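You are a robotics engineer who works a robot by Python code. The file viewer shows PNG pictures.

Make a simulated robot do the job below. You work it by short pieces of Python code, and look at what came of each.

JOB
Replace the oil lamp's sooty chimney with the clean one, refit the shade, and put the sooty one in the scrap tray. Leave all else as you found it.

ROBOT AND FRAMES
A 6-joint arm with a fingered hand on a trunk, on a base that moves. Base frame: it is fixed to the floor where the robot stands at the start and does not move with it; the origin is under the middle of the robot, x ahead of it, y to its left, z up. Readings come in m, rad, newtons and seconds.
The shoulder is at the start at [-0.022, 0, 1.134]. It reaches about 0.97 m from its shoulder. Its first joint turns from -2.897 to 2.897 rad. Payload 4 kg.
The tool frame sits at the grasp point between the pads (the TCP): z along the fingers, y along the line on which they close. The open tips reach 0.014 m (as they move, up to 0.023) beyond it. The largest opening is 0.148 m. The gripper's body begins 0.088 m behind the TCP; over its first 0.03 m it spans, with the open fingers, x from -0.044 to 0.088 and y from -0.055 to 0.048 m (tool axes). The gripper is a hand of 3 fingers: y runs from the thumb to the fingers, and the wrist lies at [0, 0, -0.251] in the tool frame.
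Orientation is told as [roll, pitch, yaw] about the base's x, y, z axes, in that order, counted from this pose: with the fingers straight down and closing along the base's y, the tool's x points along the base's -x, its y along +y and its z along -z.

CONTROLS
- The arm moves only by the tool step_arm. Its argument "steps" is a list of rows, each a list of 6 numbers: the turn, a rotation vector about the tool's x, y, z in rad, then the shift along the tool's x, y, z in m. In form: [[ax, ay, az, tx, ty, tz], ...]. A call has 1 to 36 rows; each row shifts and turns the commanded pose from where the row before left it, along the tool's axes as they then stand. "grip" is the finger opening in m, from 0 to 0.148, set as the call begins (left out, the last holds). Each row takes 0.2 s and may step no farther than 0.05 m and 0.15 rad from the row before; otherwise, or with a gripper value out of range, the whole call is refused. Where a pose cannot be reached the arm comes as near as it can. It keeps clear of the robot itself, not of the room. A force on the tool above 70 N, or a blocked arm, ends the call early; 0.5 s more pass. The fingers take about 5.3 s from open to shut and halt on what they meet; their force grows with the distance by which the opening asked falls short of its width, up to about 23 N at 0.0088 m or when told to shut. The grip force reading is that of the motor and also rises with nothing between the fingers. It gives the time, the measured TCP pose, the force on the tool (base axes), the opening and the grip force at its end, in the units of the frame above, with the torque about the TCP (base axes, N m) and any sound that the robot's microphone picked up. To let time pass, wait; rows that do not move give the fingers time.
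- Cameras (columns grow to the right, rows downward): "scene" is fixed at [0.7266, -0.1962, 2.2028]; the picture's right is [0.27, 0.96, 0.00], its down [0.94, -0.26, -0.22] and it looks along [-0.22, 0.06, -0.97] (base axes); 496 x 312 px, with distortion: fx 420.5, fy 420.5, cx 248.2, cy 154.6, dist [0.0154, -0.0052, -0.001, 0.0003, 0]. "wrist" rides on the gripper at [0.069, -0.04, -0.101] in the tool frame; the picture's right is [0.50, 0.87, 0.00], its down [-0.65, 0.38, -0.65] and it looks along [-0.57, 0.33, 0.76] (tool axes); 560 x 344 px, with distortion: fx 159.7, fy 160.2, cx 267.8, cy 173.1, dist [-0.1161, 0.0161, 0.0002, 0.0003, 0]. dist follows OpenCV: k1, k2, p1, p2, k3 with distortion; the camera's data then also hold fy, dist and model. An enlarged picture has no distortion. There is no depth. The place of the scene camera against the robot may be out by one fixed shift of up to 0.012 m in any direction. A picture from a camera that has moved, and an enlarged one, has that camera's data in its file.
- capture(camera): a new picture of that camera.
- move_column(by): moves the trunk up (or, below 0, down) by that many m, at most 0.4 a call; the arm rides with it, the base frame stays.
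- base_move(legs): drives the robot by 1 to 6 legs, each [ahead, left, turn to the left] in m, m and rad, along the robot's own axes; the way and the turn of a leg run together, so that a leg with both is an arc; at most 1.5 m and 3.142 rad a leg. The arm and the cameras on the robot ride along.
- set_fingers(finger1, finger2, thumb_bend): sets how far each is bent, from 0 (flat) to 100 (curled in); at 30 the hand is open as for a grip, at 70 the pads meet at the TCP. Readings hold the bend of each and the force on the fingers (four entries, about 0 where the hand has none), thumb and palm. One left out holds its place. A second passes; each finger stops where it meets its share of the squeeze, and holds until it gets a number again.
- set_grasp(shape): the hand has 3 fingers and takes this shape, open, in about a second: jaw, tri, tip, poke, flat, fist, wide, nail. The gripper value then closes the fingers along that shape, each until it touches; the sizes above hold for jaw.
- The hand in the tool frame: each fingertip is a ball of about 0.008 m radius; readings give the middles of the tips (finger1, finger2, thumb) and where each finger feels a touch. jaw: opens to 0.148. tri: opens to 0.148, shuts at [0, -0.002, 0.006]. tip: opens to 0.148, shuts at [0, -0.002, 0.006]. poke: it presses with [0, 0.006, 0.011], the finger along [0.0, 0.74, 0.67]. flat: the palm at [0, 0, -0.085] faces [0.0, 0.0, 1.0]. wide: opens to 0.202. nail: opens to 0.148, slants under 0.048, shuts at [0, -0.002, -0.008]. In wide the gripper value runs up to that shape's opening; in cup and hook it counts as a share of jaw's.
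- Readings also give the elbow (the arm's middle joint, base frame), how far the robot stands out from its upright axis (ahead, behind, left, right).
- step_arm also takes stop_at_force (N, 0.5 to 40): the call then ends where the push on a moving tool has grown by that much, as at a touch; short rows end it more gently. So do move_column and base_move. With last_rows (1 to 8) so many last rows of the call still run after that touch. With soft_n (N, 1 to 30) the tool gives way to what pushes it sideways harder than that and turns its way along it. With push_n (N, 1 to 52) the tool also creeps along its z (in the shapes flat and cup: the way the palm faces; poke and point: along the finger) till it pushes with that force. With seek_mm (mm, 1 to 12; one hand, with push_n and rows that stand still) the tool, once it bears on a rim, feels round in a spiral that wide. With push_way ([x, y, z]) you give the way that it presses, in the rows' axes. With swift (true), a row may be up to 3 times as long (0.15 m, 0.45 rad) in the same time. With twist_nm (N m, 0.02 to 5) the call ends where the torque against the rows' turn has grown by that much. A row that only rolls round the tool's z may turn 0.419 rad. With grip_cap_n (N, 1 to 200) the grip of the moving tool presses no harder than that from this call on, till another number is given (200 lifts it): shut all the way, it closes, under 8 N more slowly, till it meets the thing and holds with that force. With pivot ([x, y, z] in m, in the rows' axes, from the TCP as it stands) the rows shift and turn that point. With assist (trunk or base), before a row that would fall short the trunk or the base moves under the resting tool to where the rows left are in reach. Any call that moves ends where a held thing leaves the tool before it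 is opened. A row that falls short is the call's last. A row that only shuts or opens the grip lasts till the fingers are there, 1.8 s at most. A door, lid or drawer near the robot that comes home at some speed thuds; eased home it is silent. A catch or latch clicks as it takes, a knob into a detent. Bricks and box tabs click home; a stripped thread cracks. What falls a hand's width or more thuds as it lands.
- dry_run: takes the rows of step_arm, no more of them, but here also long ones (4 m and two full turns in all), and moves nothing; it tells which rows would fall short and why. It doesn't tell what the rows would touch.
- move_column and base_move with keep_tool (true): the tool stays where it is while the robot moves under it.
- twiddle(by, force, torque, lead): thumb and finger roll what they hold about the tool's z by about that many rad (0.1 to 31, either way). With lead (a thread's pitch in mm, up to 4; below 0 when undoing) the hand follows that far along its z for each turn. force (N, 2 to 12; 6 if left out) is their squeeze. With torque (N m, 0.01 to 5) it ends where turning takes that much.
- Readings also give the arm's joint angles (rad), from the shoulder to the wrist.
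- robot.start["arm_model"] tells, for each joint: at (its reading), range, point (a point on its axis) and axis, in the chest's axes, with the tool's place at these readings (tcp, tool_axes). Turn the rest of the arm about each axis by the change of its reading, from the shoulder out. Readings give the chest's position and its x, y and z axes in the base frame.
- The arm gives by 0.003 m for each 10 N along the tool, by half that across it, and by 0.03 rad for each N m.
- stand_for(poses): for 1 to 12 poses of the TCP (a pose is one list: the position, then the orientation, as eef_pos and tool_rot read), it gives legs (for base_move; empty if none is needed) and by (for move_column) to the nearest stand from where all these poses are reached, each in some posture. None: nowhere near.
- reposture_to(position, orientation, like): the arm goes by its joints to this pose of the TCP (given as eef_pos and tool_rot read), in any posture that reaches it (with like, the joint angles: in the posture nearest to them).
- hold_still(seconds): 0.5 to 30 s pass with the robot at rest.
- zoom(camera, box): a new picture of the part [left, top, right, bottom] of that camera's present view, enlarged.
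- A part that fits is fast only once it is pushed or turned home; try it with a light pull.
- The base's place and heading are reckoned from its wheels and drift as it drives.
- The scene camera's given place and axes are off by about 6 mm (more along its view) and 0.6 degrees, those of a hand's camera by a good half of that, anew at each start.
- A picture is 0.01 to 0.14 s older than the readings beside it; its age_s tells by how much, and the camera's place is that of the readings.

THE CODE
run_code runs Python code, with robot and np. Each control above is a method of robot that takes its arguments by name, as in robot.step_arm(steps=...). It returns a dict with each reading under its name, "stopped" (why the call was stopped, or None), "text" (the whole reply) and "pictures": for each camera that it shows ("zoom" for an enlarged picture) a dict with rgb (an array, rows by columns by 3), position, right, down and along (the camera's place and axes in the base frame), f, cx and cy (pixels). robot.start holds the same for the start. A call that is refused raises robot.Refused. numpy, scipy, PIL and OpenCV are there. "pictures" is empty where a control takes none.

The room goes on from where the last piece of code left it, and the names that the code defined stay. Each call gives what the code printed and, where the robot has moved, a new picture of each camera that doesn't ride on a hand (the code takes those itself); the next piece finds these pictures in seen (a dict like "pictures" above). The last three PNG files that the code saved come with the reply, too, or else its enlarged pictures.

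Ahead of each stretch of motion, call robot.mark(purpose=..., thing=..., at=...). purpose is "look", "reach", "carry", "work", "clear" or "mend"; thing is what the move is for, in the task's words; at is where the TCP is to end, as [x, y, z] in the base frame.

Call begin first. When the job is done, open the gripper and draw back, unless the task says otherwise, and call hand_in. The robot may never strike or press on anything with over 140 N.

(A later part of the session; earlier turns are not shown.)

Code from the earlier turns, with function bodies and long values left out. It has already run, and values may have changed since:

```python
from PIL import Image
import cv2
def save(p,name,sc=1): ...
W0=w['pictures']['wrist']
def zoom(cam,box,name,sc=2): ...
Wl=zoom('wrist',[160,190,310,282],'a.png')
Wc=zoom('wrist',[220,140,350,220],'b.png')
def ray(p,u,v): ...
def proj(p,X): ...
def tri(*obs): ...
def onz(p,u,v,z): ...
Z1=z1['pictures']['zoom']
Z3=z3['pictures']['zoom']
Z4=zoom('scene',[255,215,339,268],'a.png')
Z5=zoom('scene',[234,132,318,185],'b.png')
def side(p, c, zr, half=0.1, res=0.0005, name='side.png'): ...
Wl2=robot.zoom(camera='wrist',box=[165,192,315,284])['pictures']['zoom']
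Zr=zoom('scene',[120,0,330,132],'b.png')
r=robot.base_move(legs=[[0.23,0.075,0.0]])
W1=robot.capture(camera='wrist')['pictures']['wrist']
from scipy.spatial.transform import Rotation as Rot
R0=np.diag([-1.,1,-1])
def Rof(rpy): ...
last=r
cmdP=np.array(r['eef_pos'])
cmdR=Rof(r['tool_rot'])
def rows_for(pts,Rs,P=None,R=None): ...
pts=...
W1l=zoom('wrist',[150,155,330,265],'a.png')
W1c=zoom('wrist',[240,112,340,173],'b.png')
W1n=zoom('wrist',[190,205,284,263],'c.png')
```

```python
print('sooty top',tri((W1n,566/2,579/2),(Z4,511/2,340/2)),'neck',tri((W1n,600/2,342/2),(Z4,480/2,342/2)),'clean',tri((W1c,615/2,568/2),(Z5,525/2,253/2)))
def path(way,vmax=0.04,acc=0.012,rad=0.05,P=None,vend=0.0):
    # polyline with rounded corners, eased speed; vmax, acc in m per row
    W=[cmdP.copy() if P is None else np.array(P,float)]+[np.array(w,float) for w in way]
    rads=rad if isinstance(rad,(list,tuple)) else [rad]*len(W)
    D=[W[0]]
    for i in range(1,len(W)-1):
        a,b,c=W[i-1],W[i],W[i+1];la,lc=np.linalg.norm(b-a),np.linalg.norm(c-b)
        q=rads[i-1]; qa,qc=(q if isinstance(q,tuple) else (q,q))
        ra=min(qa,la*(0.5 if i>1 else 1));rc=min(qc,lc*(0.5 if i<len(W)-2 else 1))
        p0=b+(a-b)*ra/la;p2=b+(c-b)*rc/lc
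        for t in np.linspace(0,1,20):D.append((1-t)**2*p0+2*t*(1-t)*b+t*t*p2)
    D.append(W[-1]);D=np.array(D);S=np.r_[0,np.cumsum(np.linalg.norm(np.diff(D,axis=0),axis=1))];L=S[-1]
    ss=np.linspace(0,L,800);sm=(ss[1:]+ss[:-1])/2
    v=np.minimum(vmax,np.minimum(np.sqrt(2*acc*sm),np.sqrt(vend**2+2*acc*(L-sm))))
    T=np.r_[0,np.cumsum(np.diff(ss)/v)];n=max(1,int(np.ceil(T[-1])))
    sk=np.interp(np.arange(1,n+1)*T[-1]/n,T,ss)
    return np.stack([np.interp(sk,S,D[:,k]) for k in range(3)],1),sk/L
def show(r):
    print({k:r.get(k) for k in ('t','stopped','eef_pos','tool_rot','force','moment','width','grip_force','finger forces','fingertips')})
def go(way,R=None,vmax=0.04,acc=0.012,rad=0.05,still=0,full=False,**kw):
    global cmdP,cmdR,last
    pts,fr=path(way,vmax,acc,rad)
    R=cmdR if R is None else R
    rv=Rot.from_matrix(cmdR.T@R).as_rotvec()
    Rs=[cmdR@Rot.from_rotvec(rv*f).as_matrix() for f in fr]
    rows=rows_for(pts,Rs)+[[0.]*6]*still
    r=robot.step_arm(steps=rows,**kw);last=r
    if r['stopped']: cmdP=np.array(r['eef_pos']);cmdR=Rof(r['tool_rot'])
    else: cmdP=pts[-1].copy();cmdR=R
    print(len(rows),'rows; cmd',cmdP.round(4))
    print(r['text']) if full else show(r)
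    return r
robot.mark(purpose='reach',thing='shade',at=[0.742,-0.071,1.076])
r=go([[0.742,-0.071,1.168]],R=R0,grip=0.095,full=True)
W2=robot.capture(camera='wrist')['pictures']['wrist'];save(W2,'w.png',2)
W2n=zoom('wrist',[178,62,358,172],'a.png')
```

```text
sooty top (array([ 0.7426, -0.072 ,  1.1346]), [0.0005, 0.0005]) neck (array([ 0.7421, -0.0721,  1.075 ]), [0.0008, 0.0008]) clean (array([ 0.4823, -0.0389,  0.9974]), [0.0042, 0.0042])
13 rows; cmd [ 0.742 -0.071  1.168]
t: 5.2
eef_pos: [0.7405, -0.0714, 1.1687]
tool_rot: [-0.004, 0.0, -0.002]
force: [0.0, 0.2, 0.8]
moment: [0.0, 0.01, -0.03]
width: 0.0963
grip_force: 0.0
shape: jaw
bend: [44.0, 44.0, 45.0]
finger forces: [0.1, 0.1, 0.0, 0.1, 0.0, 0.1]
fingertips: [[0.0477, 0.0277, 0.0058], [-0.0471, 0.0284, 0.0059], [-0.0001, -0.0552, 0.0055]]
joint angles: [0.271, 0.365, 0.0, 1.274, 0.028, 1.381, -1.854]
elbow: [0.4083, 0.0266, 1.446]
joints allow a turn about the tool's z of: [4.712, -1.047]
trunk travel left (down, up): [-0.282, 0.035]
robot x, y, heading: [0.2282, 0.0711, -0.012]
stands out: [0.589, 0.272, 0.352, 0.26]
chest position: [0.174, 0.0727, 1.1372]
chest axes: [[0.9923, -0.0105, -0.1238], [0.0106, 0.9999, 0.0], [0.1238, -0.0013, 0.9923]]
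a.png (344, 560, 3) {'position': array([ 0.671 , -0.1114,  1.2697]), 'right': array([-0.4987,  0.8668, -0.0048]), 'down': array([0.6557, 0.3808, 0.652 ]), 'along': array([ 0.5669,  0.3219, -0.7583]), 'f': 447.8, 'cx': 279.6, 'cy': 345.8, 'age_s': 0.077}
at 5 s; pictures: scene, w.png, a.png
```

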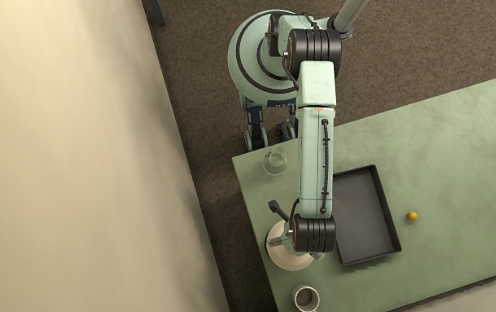

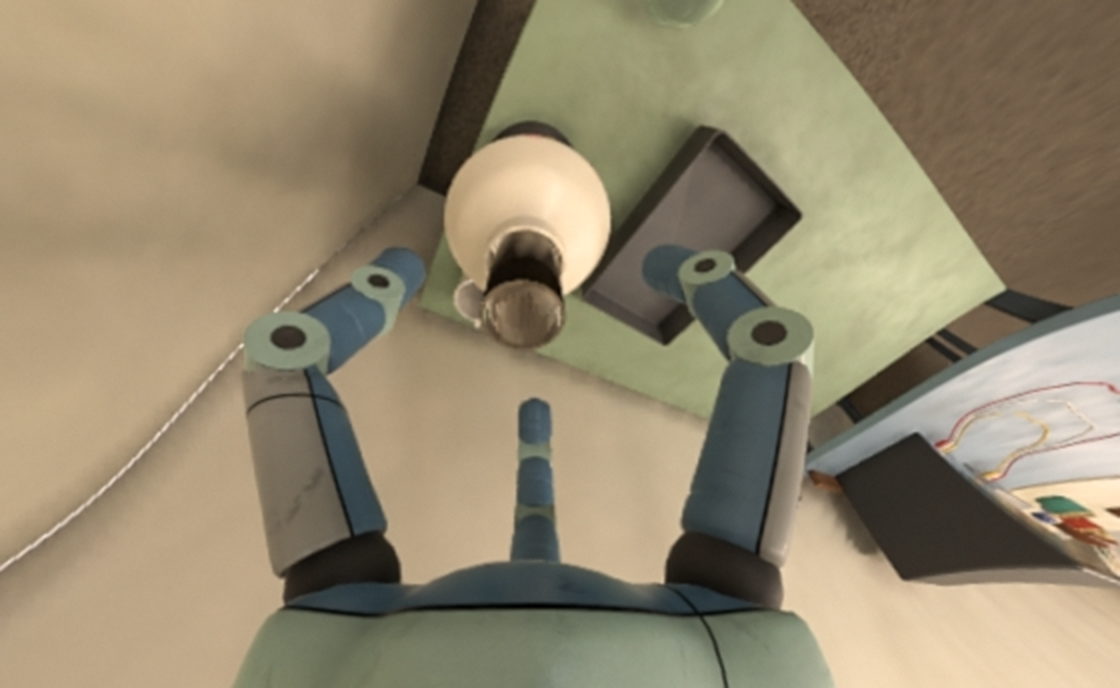

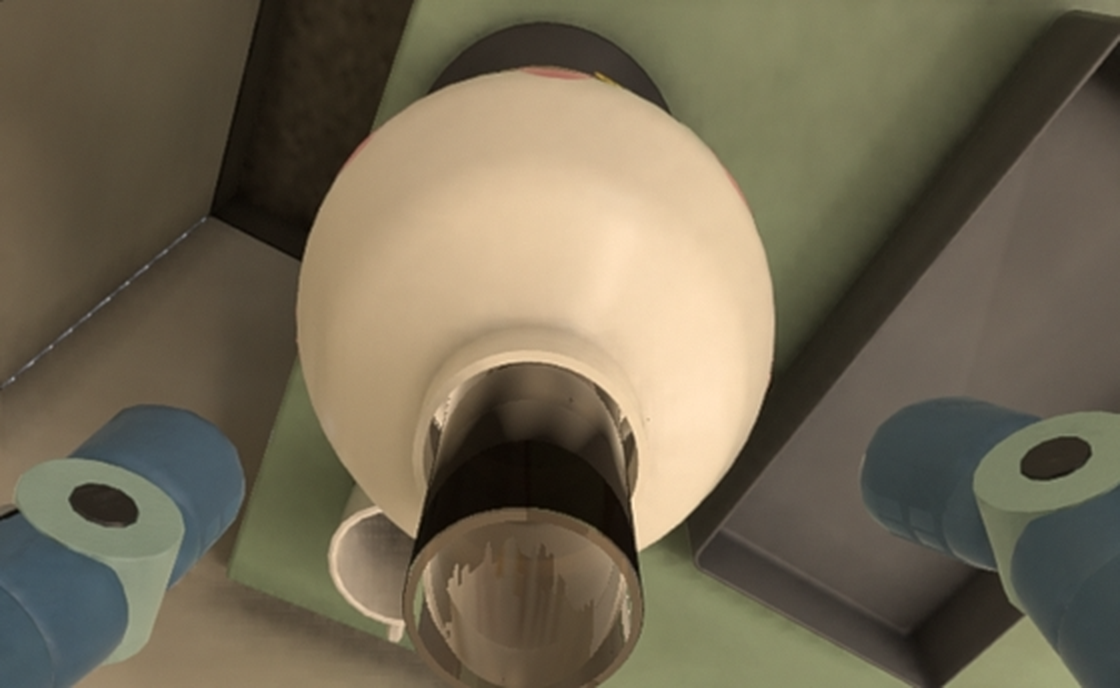

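```python
W2b=robot.zoom(camera='wrist',box=[150,85,390,232])['pictures']['zoom']
def circ(c,r,n=60):
    a=np.linspace(0,2*np.pi,n);return np.array(c)+r*np.stack([np.cos(a),np.sin(a),0*a],1)
def tips(r): return np.array(r['eef_pos'])+np.array(r['fingertips'])@Rof(r['tool_rot']).T
def over(p,curves,name,sc=2,balls=()):
    im=cv2.resize(np.asarray(p['rgb']).astype(np.uint8),None,fx=sc,fy=sc,interpolation=cv2.INTER_CUBIC)
    cs=list(curves)
    for b in balls:
        d=b-p['position'];d/=np.linalg.norm(d);e1=np.cross(d,[0,0,1.]);e1/=np.linalg.norm(e1);e2=np.cross(d,e1)
        a=np.linspace(0,2*np.pi,40);cs.append(b+0.008*(np.cos(a)[:,None]*e1+np.sin(a)[:,None]*e2))
    for c in cs:
        for u,v in (proj(p,c)+0.5)*sc-0.5:
            if abs(u)<5000 and abs(v)<5000: cv2.circle(im,(int(round(u)),int(round(v))),1,(255,0,0),-1)
    Image.fromarray(im).save(name)
from scipy.optimize import least_squares
def fitcirc(obs,x0):
    def res(x):
        out=[]
        for p,pp in obs:
            C=proj(p,circ(x[:3],x[3],2000))
            for u,v in pp:
                q=(np.array([u,v])+0.5)/2-0.5;d=np.linalg.norm(C-q,axis=1);i=d.argmin();t=C[(i+1)%1999]-C[i-1 if i else 1998];t/=np.linalg.norm(t)
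                out.append(t[0]*(q-C[i])[1]-t[1]*(q-C[i])[0])
        return out
    s=least_squares(res,x0,diff_step=1e-4);return s.x.round(4),np.round(s.fun,1)
top=fitcirc([(W1n,[(471,572),(661,586),(566,540),(566,617)]),(W2n,[(402,605),(644,605),(523,507)])],[0.742,-0.072,1.134,0.023]);print(top)
neck=fitcirc([(W1n,[(494,335),(705,352),(596,290)]),(W2n,[(413,455),(650,455),(530,349)])],[0.742,-0.072,1.075,0.028]);print(neck)
over(W2b,[circ(top[0][:3],top[0][3]),circ(neck[0][:3],neck[0][3])],'a.png',balls=tips(last))
```

```text
(array([ 0.7649, -0.0659,  1.1259,  0.024 ]), array([-1.6,  1.5,  0. ,  0.6,  0.8, -1.6,  0.7]))
(array([ 0.7648, -0.0661,  1.0633,  0.0296]), array([-1.3,  1. , -0.3,  0.9, -1.1,  0.5]))
at 5 s; pictures: a.png
```

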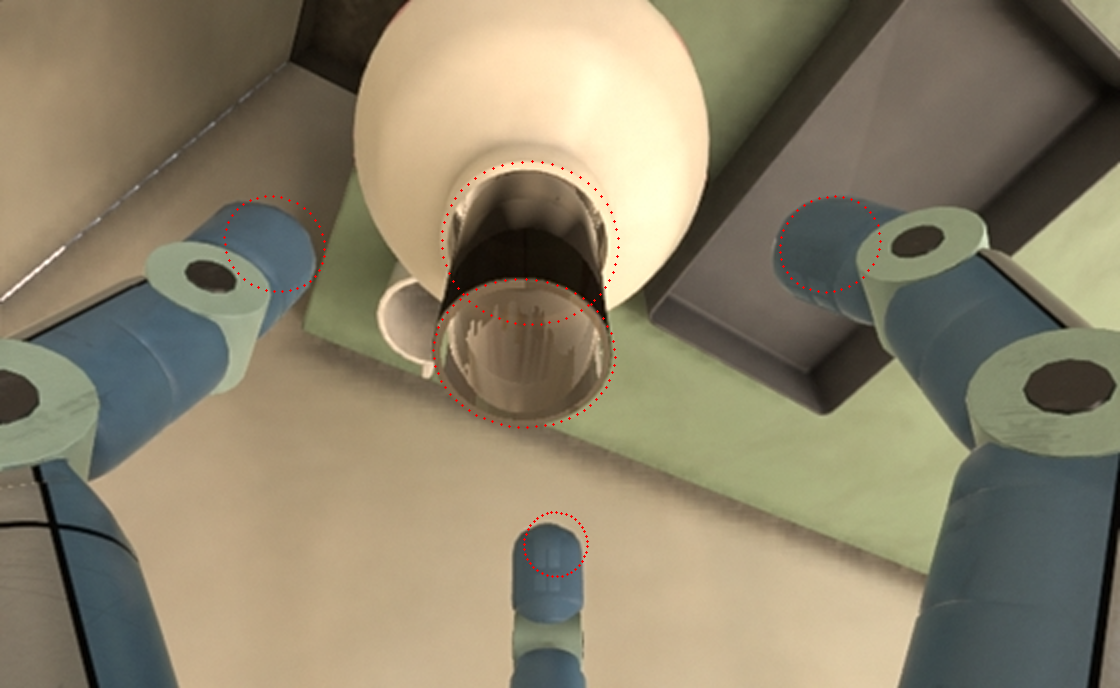

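```python
W2t=zoom('wrist',[250,55,450,178],'a.png')
W2c=zoom('wrist',[205,108,320,179],'b.png')
W2f=zoom('wrist',[170,115,370,238],'c.png')
```

```text
a.png (344, 560, 3) {'position': array([ 0.671 , -0.1114,  1.2697]), 'right': array([-0.4987,  0.8668, -0.0048]), 'down': array([0.6557, 0.3808, 0.652 ]), 'along': array([ 0.5669,  0.3219, -0.7583]), 'f': 358.6, 'cx': 45.7, 'cy': 330.8, 'age_s': 0.077}
b.png (344, 560, 3) {'position': array([ 0.671 , -0.1114,  1.2697]), 'right': array([-0.4987,  0.8668, -0.0048]), 'down': array([0.6557, 0.3808, 0.652 ]), 'along': array([ 0.5669,  0.3219, -0.7583]), 'f': 746.1, 'cx': 306.4, 'cy': 315.3, 'age_s': 0.077}
c.png (344, 560, 3) {'position': array([ 0.671 , -0.1114,  1.2697]), 'right': array([-0.4987,  0.8668, -0.0048]), 'down': array([0.6557, 0.3808, 0.652 ]), 'along': array([ 0.5669,  0.3219, -0.7583]), 'f': 416.9, 'cx': 273.5, 'cy': 161.9, 'age_s': 0.077}
at 5 s; pictures: a.png, b.png, c.png
```

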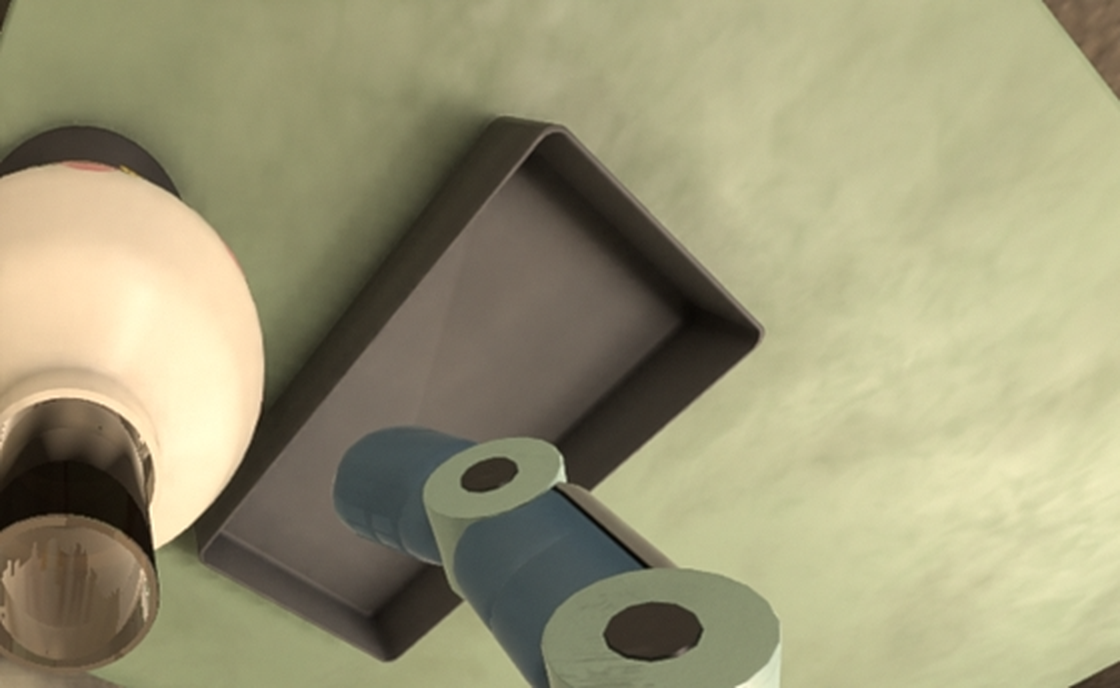

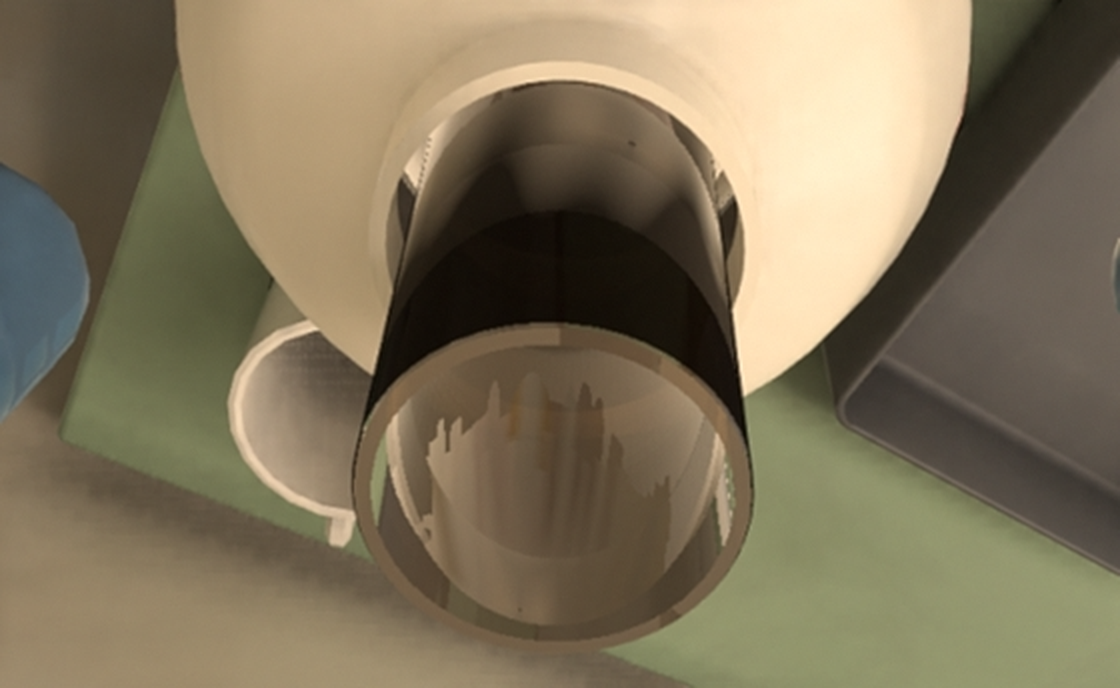

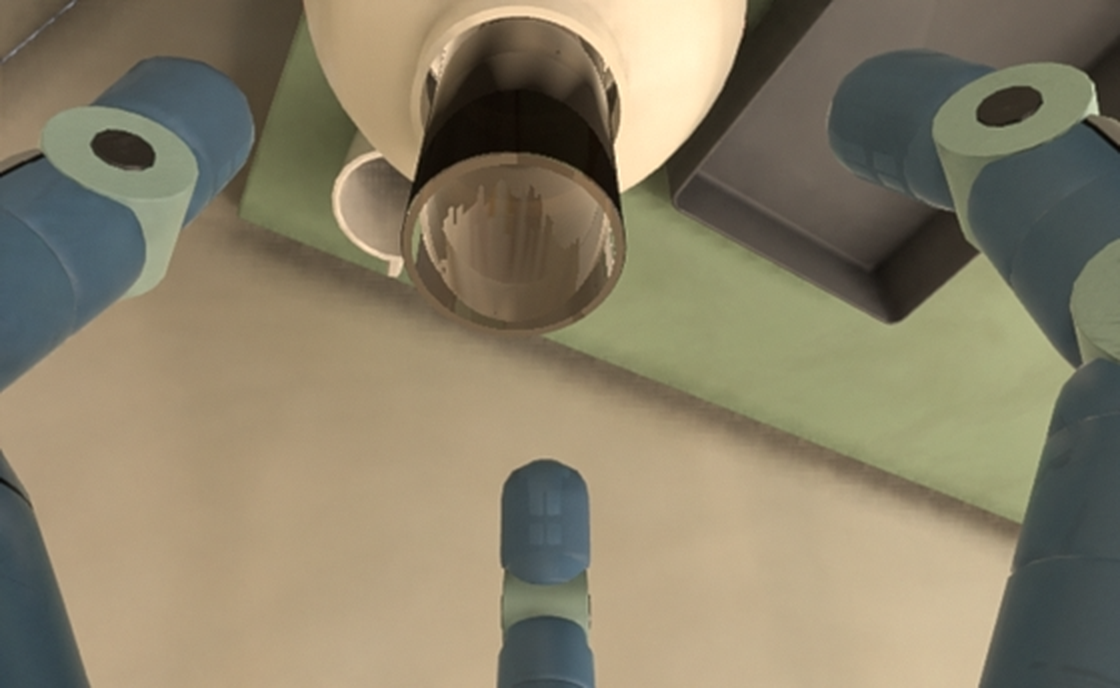

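```python
r2=last
def adj(p,e,odo=None):
    q=dict(p);M=np.stack([p['right'],p['down'],p['along']],1)
    pos=np.array(p['position'])+M@e[:3];M=M@Rot.from_rotvec(e[3:6]).as_matrix()
    if odo is not None:
        Rz=Rot.from_rotvec([0,0,odo[2]]).as_matrix();pos=Rz@pos+[odo[0],odo[1],0];M=Rz@M
    q['position']=pos;q['right'],q['down'],q['along']=M.T;return q
h=lambda u,v:((u+.5)/2-.5,(v+.5)/2-.5)
PT={'tNR':[(Wc,'w0',h(570,556)),(Z3,'s',(197,89.5)),(W1c,'w',h(714,633)),(W2t,'w',h(555,125))],
 'tNL':[(Wc,'w0',h(813,655)),(Z3,'s',(293.5,65.5)),(W2t,'w',h(765,334))],
 'tFL':[(Wl,'w0',h(920,331)),(Z3,'s',(338.5,209.5)),(W1l,'w',h(920,370)),(W2t,'w',h(390,661))],
 'tFR':[(Z3,'s',(242,234)),(W1l,'w',h(743,306)),(W2c,'w',h(838,414))],
 'cFR':[(Wl,'w0',h(439,248)),(W1l,'w',h(427,290)),(W2c,'w',h(60,438))],
 'cNR':[(Wc,'w0',h(283,103)),(Z1,'s',(10,137)),(W1,'w',h(529,178))]}
CI={'top':[(W1n,'w',[h(*q) for q in [(471,572),(661,586),(566,540),(566,617)]]),(W2c,'w',[h(*q) for q in [(351,488),(754,490),(552,322),(552,653)]]),(Z4,'s',[h(*q) for q in [(401,340),(622,340),(511,228),(511,452)]]),(Wl,'w0',[h(*q) for q in [(513,613),(599,618),(556,603),(556,630)]])],
 'neck':[(W1n,'w',[h(*q) for q in [(494,335),(705,352),(596,290)]]),(W2c,'w',[h(*q) for q in [(368,245),(763,245),(560,61)]])],
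 'clean':[(W1c,'w',[h(*q) for q in [(514,578),(716,557),(625,487),(605,649)]]),(Z5,'s',[h(*q) for q in [(433,253),(616,253),(525,163),(525,344)]]),(Wc,'w0',[h(*q) for q in [(511,633),(462,604),(478,666)]])],
 'foot':[(W1l,'w',[h(*q) for q in [(541,100),(719,105),(630,37)]]),(Wc,'w0',[h(*q) for q in [(76,545),(291,550),(175,484)]]),(W2n,'w',[h(*q) for q in [(548,25)]])]}
x0={'tNR':[.57,.085,.84],'tNL':[.57,.28,.84],'tFL':[.86,.27,.84],'tFR':[.86,.08,.84],'cFR':[1.02,-.16,.79],'cNR':[.41,-.167,.79],'top':[.755,-.07,1.13,.023],'neck':[.755,-.07,1.07,.028],'clean':[.49,-.036,.99,.023],'foot':[.755,-.07,.795,.067]}
TIP=[(W2f,h(884,112)),(W2f,h(546,497)),(W2f,h(192,122))];tp=tips(r2)
def bundle():
    keys=list(x0);off=np.cumsum([15]+[len(x0[k]) for k in keys])
    def res(x):
        ew,es,od=x[:6],x[6:12],x[12:15];V={k:x[off[i]:off[i+1]] for i,k in enumerate(keys)}
        cam=lambda p,t: adj(p,es) if t=='s' else adj(p,ew,od if t=='w0' else None)
        out=list(ew[:3]/.002)+list(ew[3:]/.005)+list(es[:3]/.009)+list(es[3:]/.008)+list(od/[.006,.006,.008])
        for k,ob in PT.items():
            for p,t,(u,v) in ob:
                o,d=ray(cam(p,t),u,v);w=V[k]-o;out+=list(np.cross(d,w/np.linalg.norm(w))/(.001 if t=='s' else .003))
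        for k,ob in CI.items():
            for p,t,pp in ob:
                q=cam(p,t)
                for u,v in pp:
                    o,d=ray(q,u,v);s=(V[k][2]-o[2])/d[2];X=o+d*s;n=X-V[k][:3];rr=np.linalg.norm(n);n/=rr;tg=np.array([-n[1],n[0],0]);m=np.cross(tg,d);m/=np.linalg.norm(m)
                    out.append((rr-V[k][3])*abs(m@n)/s/(.0005 if t=='s' else .0015))
        for (p,(u,v)),X in zip(TIP,tp):
            o,d=ray(cam(p,'w'),u,v);out+=list(np.cross(d,X-o)/.001)
        out+=[(V['top'][3]-V['clean'][3])/.0002]+list((V['top'][:2]-V['foot'][:2])/.002)+[(V[k][2]-V['tNR'][2])/.002 for k in('tNL','tFL','tFR')]+[(V['cFR'][2]-V['cNR'][2])/.002]
        return np.array(out)
    s=least_squares(res,np.r_[np.zeros(15),np.concatenate([x0[k] for k in keys])],x_scale=0.01,loss='soft_l1')
    sd=np.sqrt(np.diag(np.linalg.inv(s.jac.T@s.jac)))
    print('cost',s.cost,len(s.fun),'max',abs(s.fun).max());print(s.x[:15].round(4))
    for i,k in enumerate(keys):print(k,s.x[off[i]:off[i+1]].round(4),sd[off[i]:off[i+1]].round(4))
    return s.x[:6],s.x[6:12],{k:s.x[off[i]:off[i+1]] for i,k in enumerate(keys)},s.x[12:15]
EW,ES,V,OD=bundle()
a=side(adj(W1l,EW),V['top'][:2],(0.74,1.16));b=side(adj(Wl2,EW,OD),V['top'][:2],(0.74,1.16));c=side(adj(Wc,EW,OD),V['clean'][:2],(0.74,1.16))
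Image.fromarray(np.hstack([a,b,c])).save('side.png')
```

```text
cost 16.976748807156614 131 max 6.5389888897708355
[ 0.0018 -0.0014  0.0005 -0.0007 -0.0007  0.0041  0.0003  0.0068 -0.0146
 -0.0095  0.0059 -0.0093 -0.0001  0.0009 -0.0019]
tNR [0.5825 0.102  0.8247] [0.0015 0.0022 0.0028]
tNL [0.5868 0.2948 0.8247] [0.0018 0.0028 0.0031]
tFL [0.8794 0.2882 0.8243] [0.0021 0.0027 0.0031]
tFR [0.8744 0.0947 0.8251] [0.0021 0.0023 0.0032]
cFR [ 1.073  -0.1399  0.7597] [0.0047 0.0021 0.0042]
cNR [ 0.4251 -0.1631  0.7593] [0.0019 0.0022 0.004 ]
top [ 0.7635 -0.0653  1.1242  0.0239] [0.0011 0.0008 0.0017 0.0002]
neck [ 0.7635 -0.0654  1.0622  0.0296] [0.0011 0.0009 0.0018 0.0003]
clean [ 0.4955 -0.0292  0.9746  0.0238] [0.0012 0.0013 0.002  0.0002]
foot [ 0.765  -0.0657  0.7642  0.0697] [0.0016 0.0016 0.0024 0.0007]
at 5 s; pictures: side.png
```

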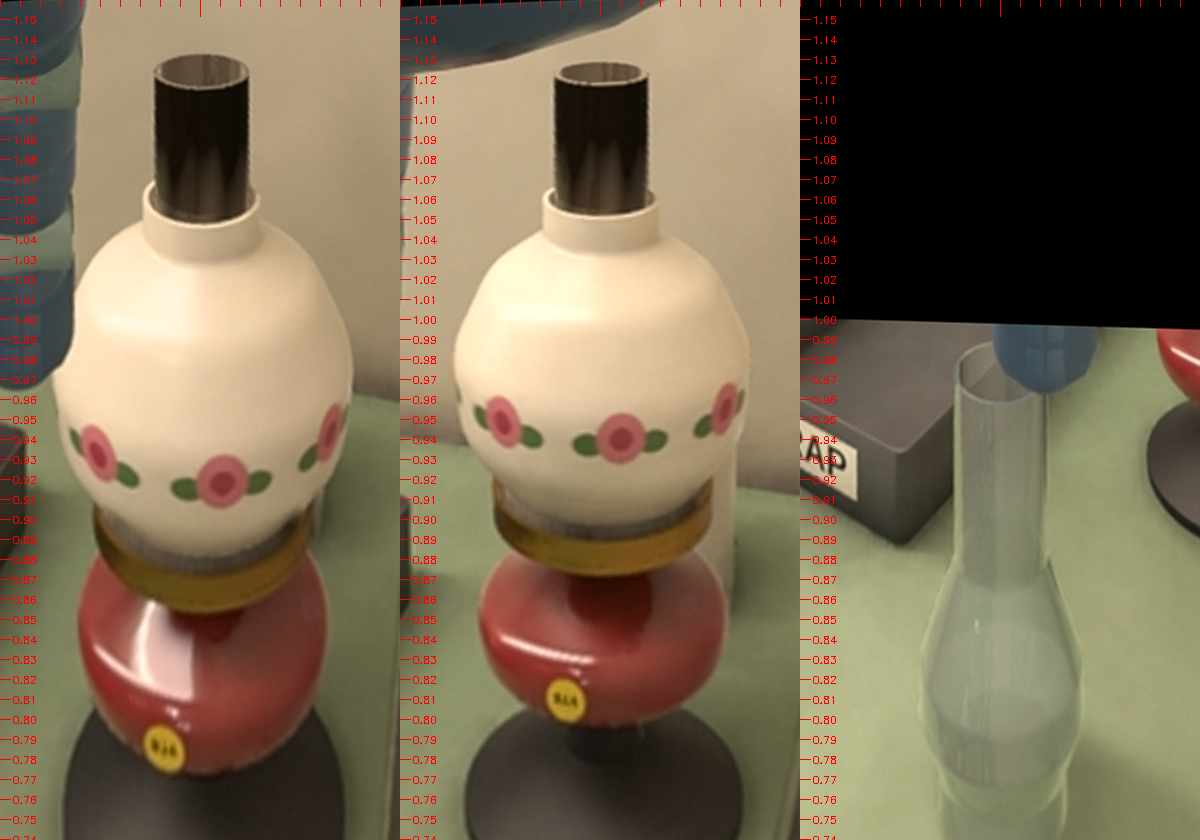

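```python
robot.mark(purpose='reach',thing='shade',at=[0.7635,-0.0653,1.060])
r=go([[0.7642,-0.0651,1.15],[0.7642,-0.0651,1.0598]],vmax=0.02,acc=0.008,rad=0.02,grip=0.08)
W3=zoom('wrist',[170,110,370,233],'a.png');r3=last
over(adj(W3,EW),[circ(V['top'][:3],V['top'][3]),circ(V['neck'][:3],V['neck'][3])],'b.png',balls=tips(last))
```

```text
9 rows; cmd [ 0.7642 -0.0651  1.0598]
{'t': 7.4, 'stopped': None, 'eef_pos': [0.7642, -0.0653, 1.0597], 'tool_rot': [-0.004, 0.0, -0.002], 'force': [0.4, -1.3, 0.8], 'moment': [0.0, 0.0, -0.01], 'width': 0.0794, 'grip_force': 0.1, 'finger forces': [0.0, 0.0, 0.0, 0.0, 0.0, 0.0], 'fingertips': [[0.0431, 0.0239, 0.006], [-0.042, 0.0234, 0.0058], [0.0004, -0.0473, 0.0056]]}
a.png (344, 560, 3) {'position': array([ 0.6947, -0.1038,  1.1614]), 'right': array([-0.498 ,  0.8671, -0.0046]), 'down': array([0.6561, 0.3802, 0.6519]), 'along': array([ 0.5671,  0.3217, -0.7583]), 'f': 417.1, 'cx': 273.3, 'cy': 176.4, 'age_s': 0.084}
at 7 s; pictures: scene, a.png, b.png
```

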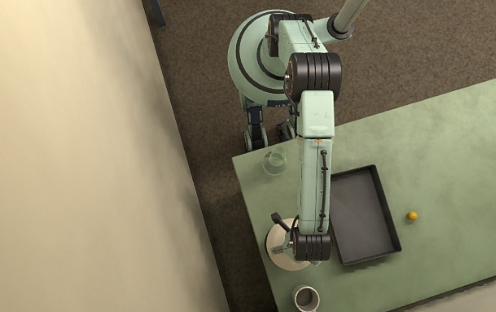

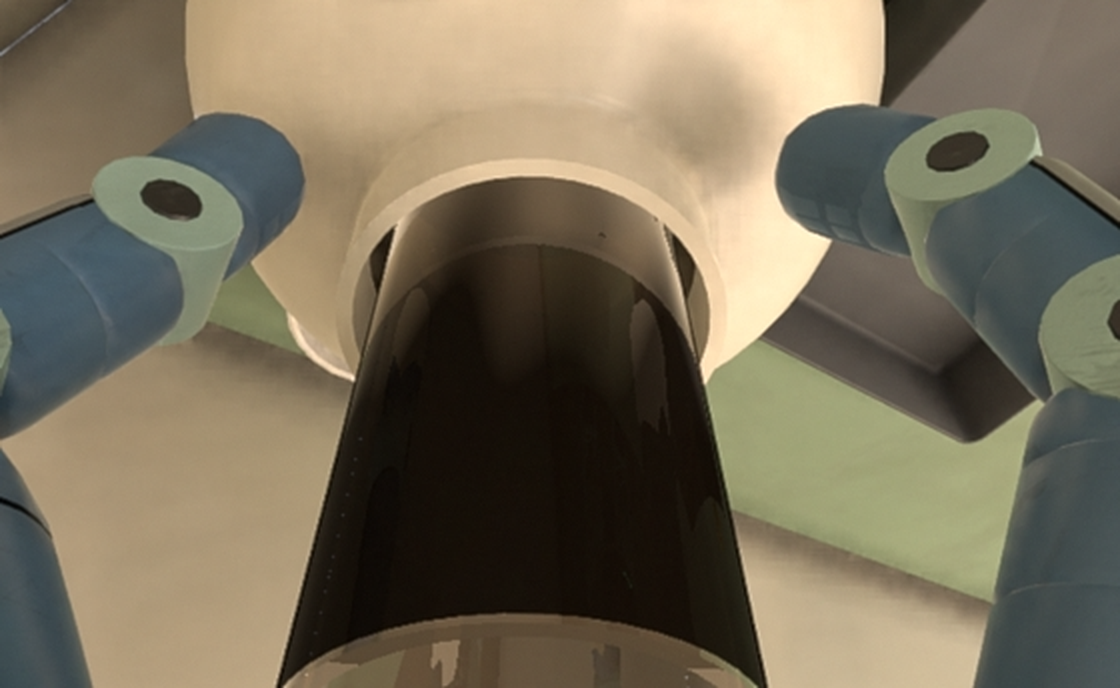

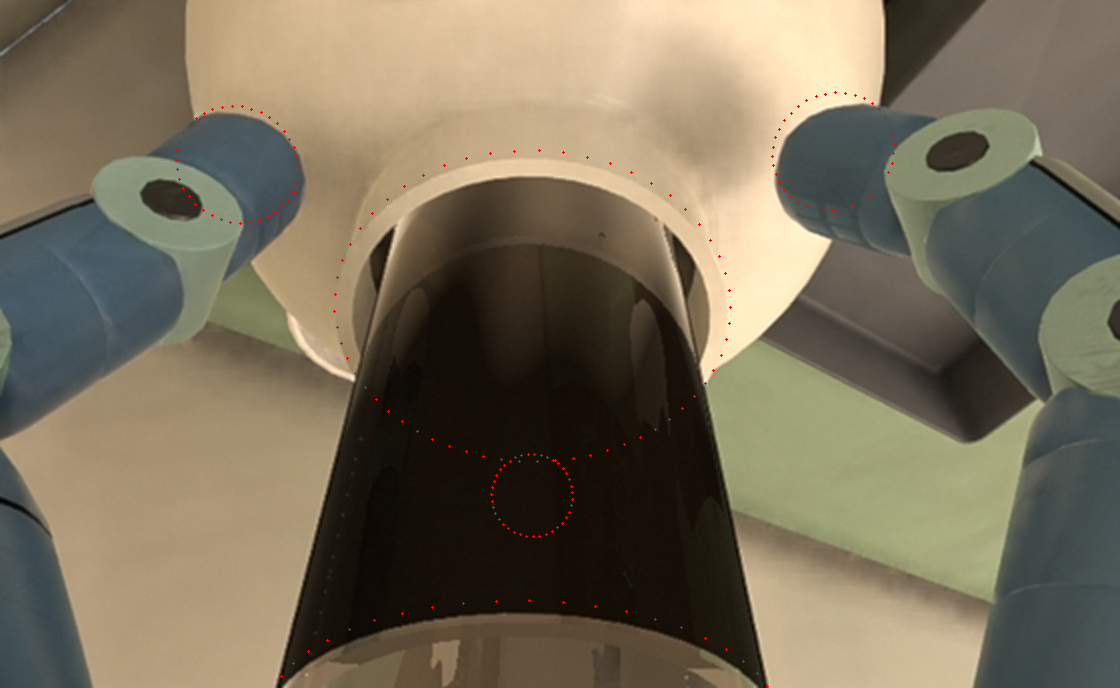

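```python
def centre(r):
    T=tips(r);A=2*(T[1:,:2]-T[0,:2]);b=(T[1:,:2]**2).sum(1)-(T[0,:2]**2).sum();c=np.linalg.solve(A,b)
    return np.r_[c,T[:,2].mean(),np.linalg.norm(T[0,:2]-c)-0.008].round(4)
r=robot.step_arm(steps=[[0]*6],grip=0.0,grip_cap_n=14);last=r;print(r['text']);print(centre(r));rS=r
W4=zoom('wrist',[170,110,370,233],'a.png')
```

```text
t: 9.0
eef_pos: [0.764, -0.0654, 1.0594]
tool_rot: [-0.004, 0.0, -0.002]
force: [-0.2, 0.4, -0.3]
mean force: [-0.1, -0.07, -0.06]
moment: [0.02, 0.01, 0.03]
width: 0.0559
grip_force: 14.3
shape: jaw
bend: [56.0, 57.0, 54.0]
finger forces: [10.7, 10.3, 0.0, 0.1, 10.2, 0.1]
fingertips: [[0.0291, 0.017, 0.0055], [-0.0275, 0.0173, 0.0054], [-0.0003, -0.0371, 0.0047]]
touch: [[0.0248, 0.0133, 0.0066], [-0.024, 0.0125, 0.0047], [0.0006, -0.0312, 0.0057]]
joint angles: [0.241, 0.485, 0.0, 1.393, 0.026, 1.141, -1.829]
elbow: [0.4431, 0.021, 1.4225]
joints allow a turn about the tool's z of: [4.712, -1.047]
trunk travel left (down, up): [-0.282, 0.035]
robot x, y, heading: [0.2282, 0.0711, -0.012]
stands out: [0.603, 0.272, 0.352, 0.26]
chest position: [0.1741, 0.0727, 1.1372]
chest axes: [[0.9922, -0.0105, -0.124], [0.0106, 0.9999, 0.0], [0.124, -0.0014, 0.9923]]
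[ 0.7633 -0.068   1.0542  0.0265]
a.png (344, 560, 3) {'position': array([ 0.6945, -0.1039,  1.1611]), 'right': array([-0.4979,  0.8672, -0.0044]), 'down': array([0.6563, 0.38  , 0.6518]), 'along': array([ 0.567 ,  0.3216, -0.7584]), 'f': 417.1, 'cx': 273.3, 'cy': 176.4, 'age_s': 0.107}
at 9 s; pictures: scene, a.png
```

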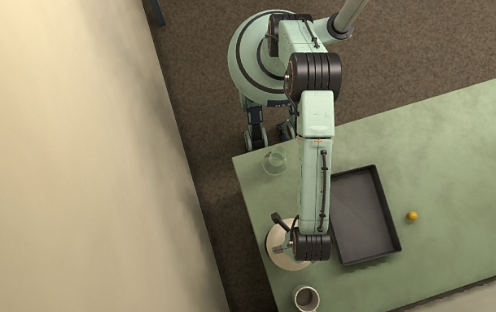

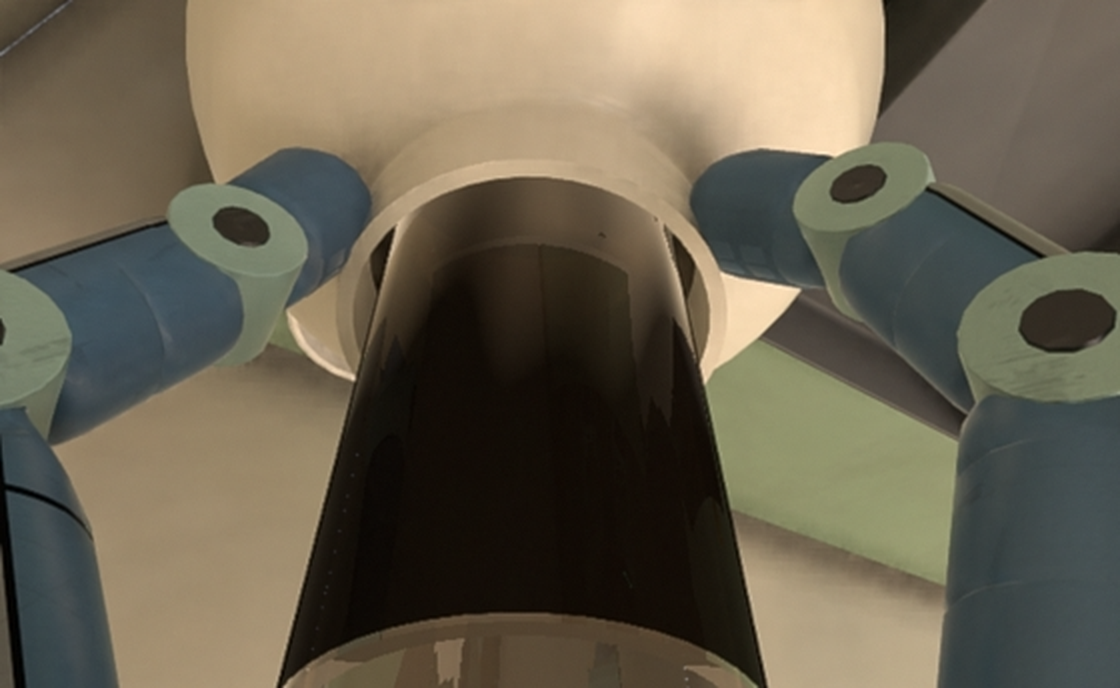

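```python
shadeCmd=cmdP.copy()
PARK=np.array([0.525,0.39])
robot.mark(purpose='carry',thing='shade',at=[0.525,0.39,0.912])
r=go([cmdP+[0,0,0.025]],vmax=0.008,acc=0.003)
print(centre(r))
W5=zoom('wrist',[150,60,390,207],'a.png')
```

```text
6 rows; cmd [ 0.7642 -0.0651  1.0848]
{'t': 10.6, 'stopped': None, 'eef_pos': [0.7634, -0.065, 1.0853], 'tool_rot': [-0.004, 0.0, -0.002], 'force': [0.6, 0.1, -3.6], 'moment': [0.02, -0.01, -0.01], 'width': 0.0551, 'grip_force': 13.3, 'finger forces': [12.0, 12.2, 0.0, 0.0, 11.8, 0.1], 'fingertips': [[0.0291, 0.017, 0.0055], [-0.0275, 0.0173, 0.0054], [0.0008, -0.0357, 0.0054]]}
[ 0.7627 -0.0667  1.0799  0.026 ]
a.png (344, 560, 3) {'position': array([ 0.6945, -0.1048,  1.1866]), 'right': array([-0.498 ,  0.8672, -0.0067]), 'down': array([0.6545, 0.381 , 0.6531]), 'along': array([ 0.5688,  0.3207, -0.7573]), 'f': 323.4, 'cx': 274.2, 'cy': 266.5, 'age_s': 0.079}
at 11 s; pictures: scene, a.png
```

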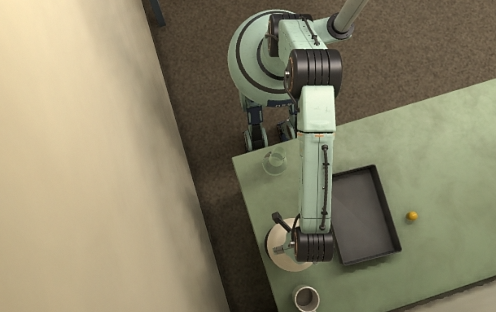

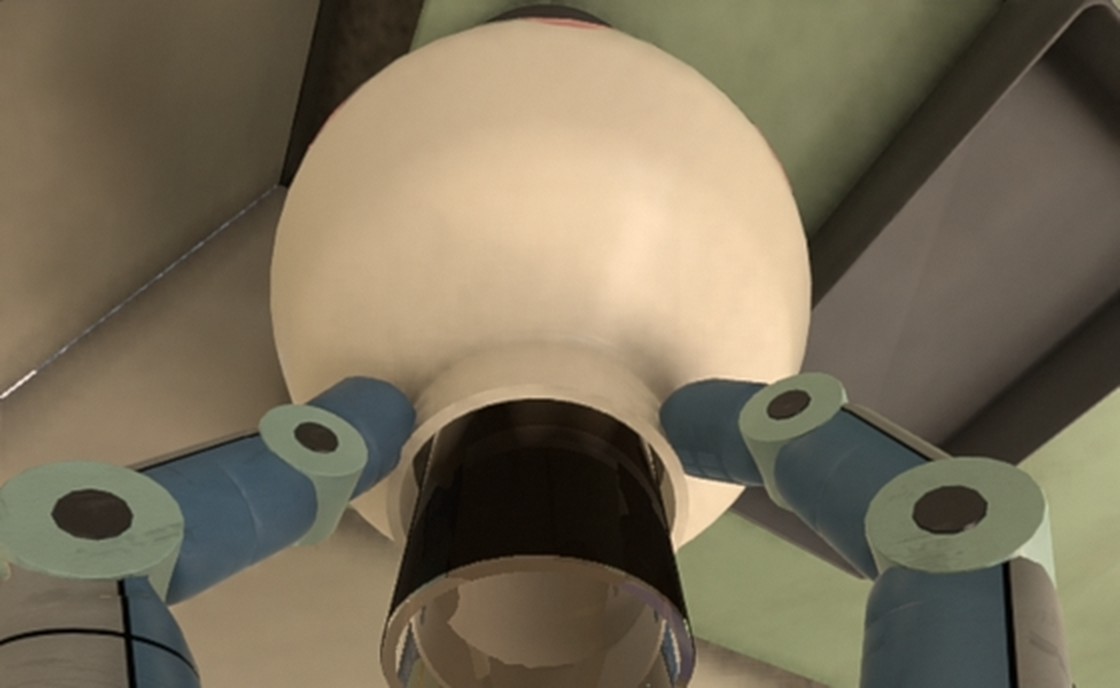

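```python
way=[[0.7642,-0.0651,1.315],[0.525,0.39,1.30],[0.525,0.39,0.934]]
rad=[(0.03,0.06),(0.25,0.25)]
def go2(segs,R=None,check=False,**kw):
    # path with a speed limit that depends on the place: segs=(way,rad,vfun)
    global cmdP,cmdR,last
    way,rad,vf,acc=segs
    D,_=path(way,vmax=0.001,acc=10,rad=rad);D=np.vstack([cmdP,D])
    ds=np.linalg.norm(np.diff(D,axis=0),axis=1);S=np.r_[0,np.cumsum(ds)]
    v=np.array([vf(p) for p in D]);v[0]=v[-1]=0
    for i in range(1,len(v)):v[i]=min(v[i],np.sqrt(v[i-1]**2+2*acc*ds[i-1]))
    for i in range(len(v)-2,-1,-1):v[i]=min(v[i],np.sqrt(v[i+1]**2+2*acc*ds[i]))
    T=np.r_[0,np.cumsum(2*ds/(v[1:]+v[:-1]))];n=int(np.ceil(T[-1]))
    sk=np.interp(np.arange(1,n+1)*T[-1]/n,T,S);pts=np.stack([np.interp(sk,S,D[:,k]) for k in range(3)],1)
    R=cmdR if R is None else R
    rv=Rot.from_matrix(cmdR.T@R).as_rotvec();Rs=[cmdR@Rot.from_rotvec(rv*f).as_matrix() for f in sk/S[-1]]
    rows=rows_for(pts,Rs)
    d=robot.dry_run(steps=rows)['text'] if n<=36 else 'too many rows %d'%n
    if check or 'every row is in reach' not in d:
        print(n,d);print(pts.round(3));return None
    r=robot.step_arm(steps=rows,**kw);last=r
    if r['stopped']: cmdP=np.array(r['eef_pos']);cmdR=Rof(r['tool_rot'])
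    else: cmdP=pts[-1].copy();cmdR=R
    print(n,'rows; cmd',cmdP.round(4));show(r)
    for l in r['text'].splitlines():
        if any(w in l.lower() for w in('sound','click','thud','crack','heard')):print(l)
    return r
vf=lambda p: (0.012 if p[2]<1.15 else 0.028) if np.hypot(p[0]-0.764,p[1]+0.065)<0.03 else 0.045
r=go2((way,rad,vf,0.01))
if r:
    print(centre(r));W6=robot.capture(camera='wrist')['pictures']['wrist'];save(W6,'w.png',2)
    Z6=zoom('scene',[250,215,334,268],'a.png')
```

```text
33 rows; cmd [0.525 0.39  0.934]
{'t': 17.5, 'stopped': None, 'eef_pos': [0.5247, 0.3905, 0.9348], 'tool_rot': [0.003, 0.004, -0.003], 'force': [0.4, -0.2, -3.0], 'moment': [-0.01, 0.03, -0.02], 'width': 0.055, 'grip_force': 13.7, 'finger forces': [11.9, 12.2, 0.0, 0.0, 11.8, 0.0], 'fingertips': [[0.0291, 0.017, 0.0055], [-0.0275, 0.0173, 0.0054], [0.0008, -0.0357, 0.0054]]}
[0.524  0.3888 0.9294 0.026 ]
a.png (312, 496, 3) {'position': array([ 0.7266, -0.1962,  2.2028]), 'right': array([0.2679, 0.9634, 0.    ]), 'down': array([ 0.9389, -0.2611, -0.2243]), 'along': array([-0.2161,  0.0601, -0.9745]), 'f': 2474.5, 'cx': -9.7, 'cy': -355.6, 'age_s': 0.079}
at 18 s; pictures: scene, w.png, a.png
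```

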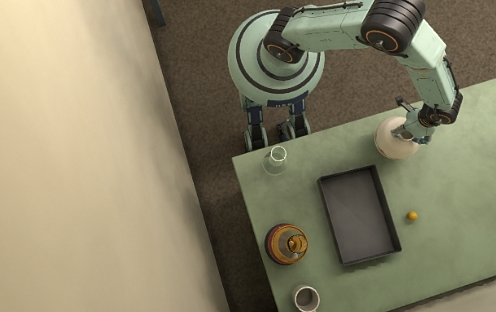

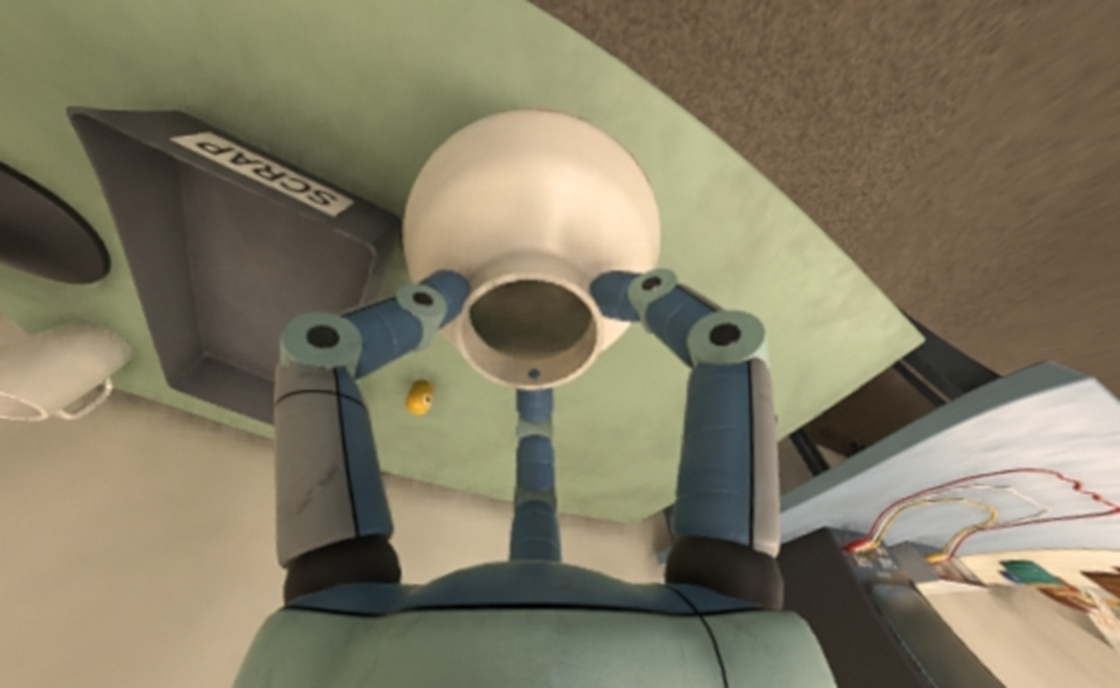

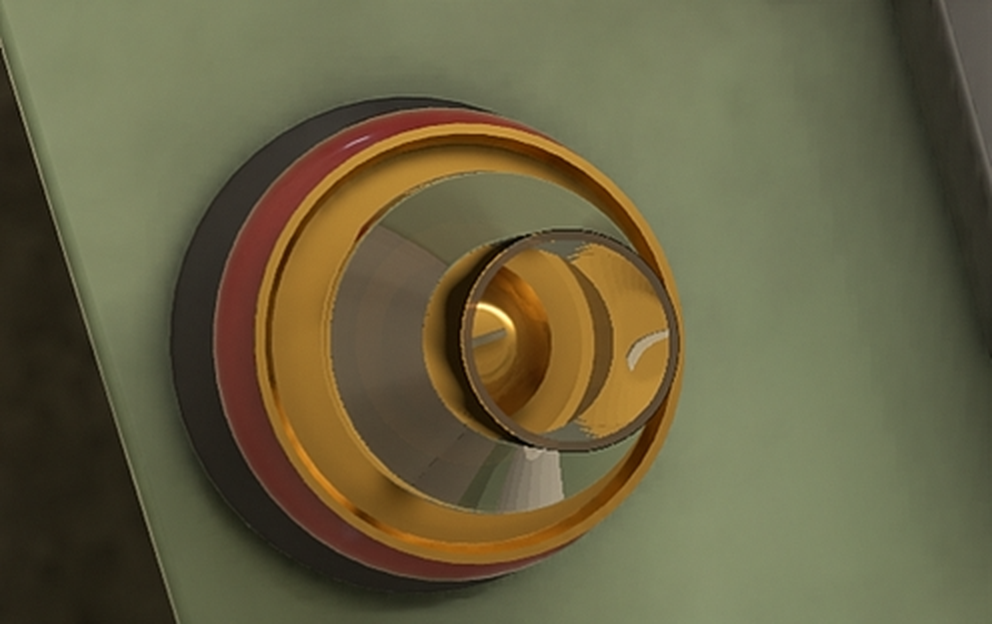

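```python
def down(d,step=0.003,f=3.0,**kw):
    global cmdP,cmdR,last
    n=int(np.ceil(d/step));pts=[cmdP-[0,0,d*(i+1)/n] for i in range(n)]
    r=robot.step_arm(steps=rows_for(pts,[cmdR]*n),stop_at_force=f,**kw);last=r
    if r['stopped']: cmdP=np.array(r['eef_pos']);cmdR=Rof(r['tool_rot'])
    else: cmdP=pts[-1]
    print(r['text']);return r
W6z=robot.zoom(camera='wrist',box=[150,50,390,197])['pictures']['zoom'];r6=last
r=down(0.036);print(centre(r))
W7=zoom('wrist',[150,50,390,197],'a.png')
```

```text
t: 20.0
eef_pos: [0.5247, 0.3921, 0.9103]
tool_rot: [0.003, 0.004, -0.001]
force: [-1.3, 0.0, -1.6]
moment: [0.01, -0.03, -0.01]
width: 0.0549
grip_force: 14.2
shape: jaw
bend: [56.0, 57.0, 54.0]
finger forces: [12.6, 12.7, 0.0, 0.0, 12.0, 0.1]
fingertips: [[0.0291, 0.017, 0.0055], [-0.0275, 0.0173, 0.0054], [0.0008, -0.0357, 0.0054]]
touch: [[0.0248, 0.0139, 0.0059], [-0.0241, 0.0141, 0.005], [-0.0012, -0.0307, 0.0049]]
joint angles: [-0.801, 0.473, 0.0, 2.007, -0.159, 0.583, -0.649]
elbow: [0.3873, 0.2166, 1.4303]
joints allow a turn about the tool's z of: [3.665, -2.269]
trunk travel left (down, up): [-0.282, 0.035]
robot x, y, heading: [0.2282, 0.0711, -0.012]
stands out: [0.36, 0.272, 0.382, 0.26]
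chest position: [0.1741, 0.0728, 1.1372]
chest axes: [[0.9922, -0.0105, -0.1239], [0.0106, 0.9999, -0.0001], [0.1239, -0.0012, 0.9923]]
stopped in row 10: the force on the tool changed by as much as was asked; the commanded pose now lies on the row's line, as far along as the tool got
[0.524  0.3904 0.9049 0.026 ]
a.png (344, 560, 3) {'position': array([0.4559, 0.3508, 1.0097]), 'right': array([-0.4987,  0.8668,  0.001 ]), 'down': array([0.6576, 0.3776, 0.6519]), 'along': array([ 0.5646,  0.3258, -0.7583]), 'f': 319.2, 'cx': 274.5, 'cy': 289.5, 'age_s': 0.08}
at 20 s; pictures: scene, a.png
```

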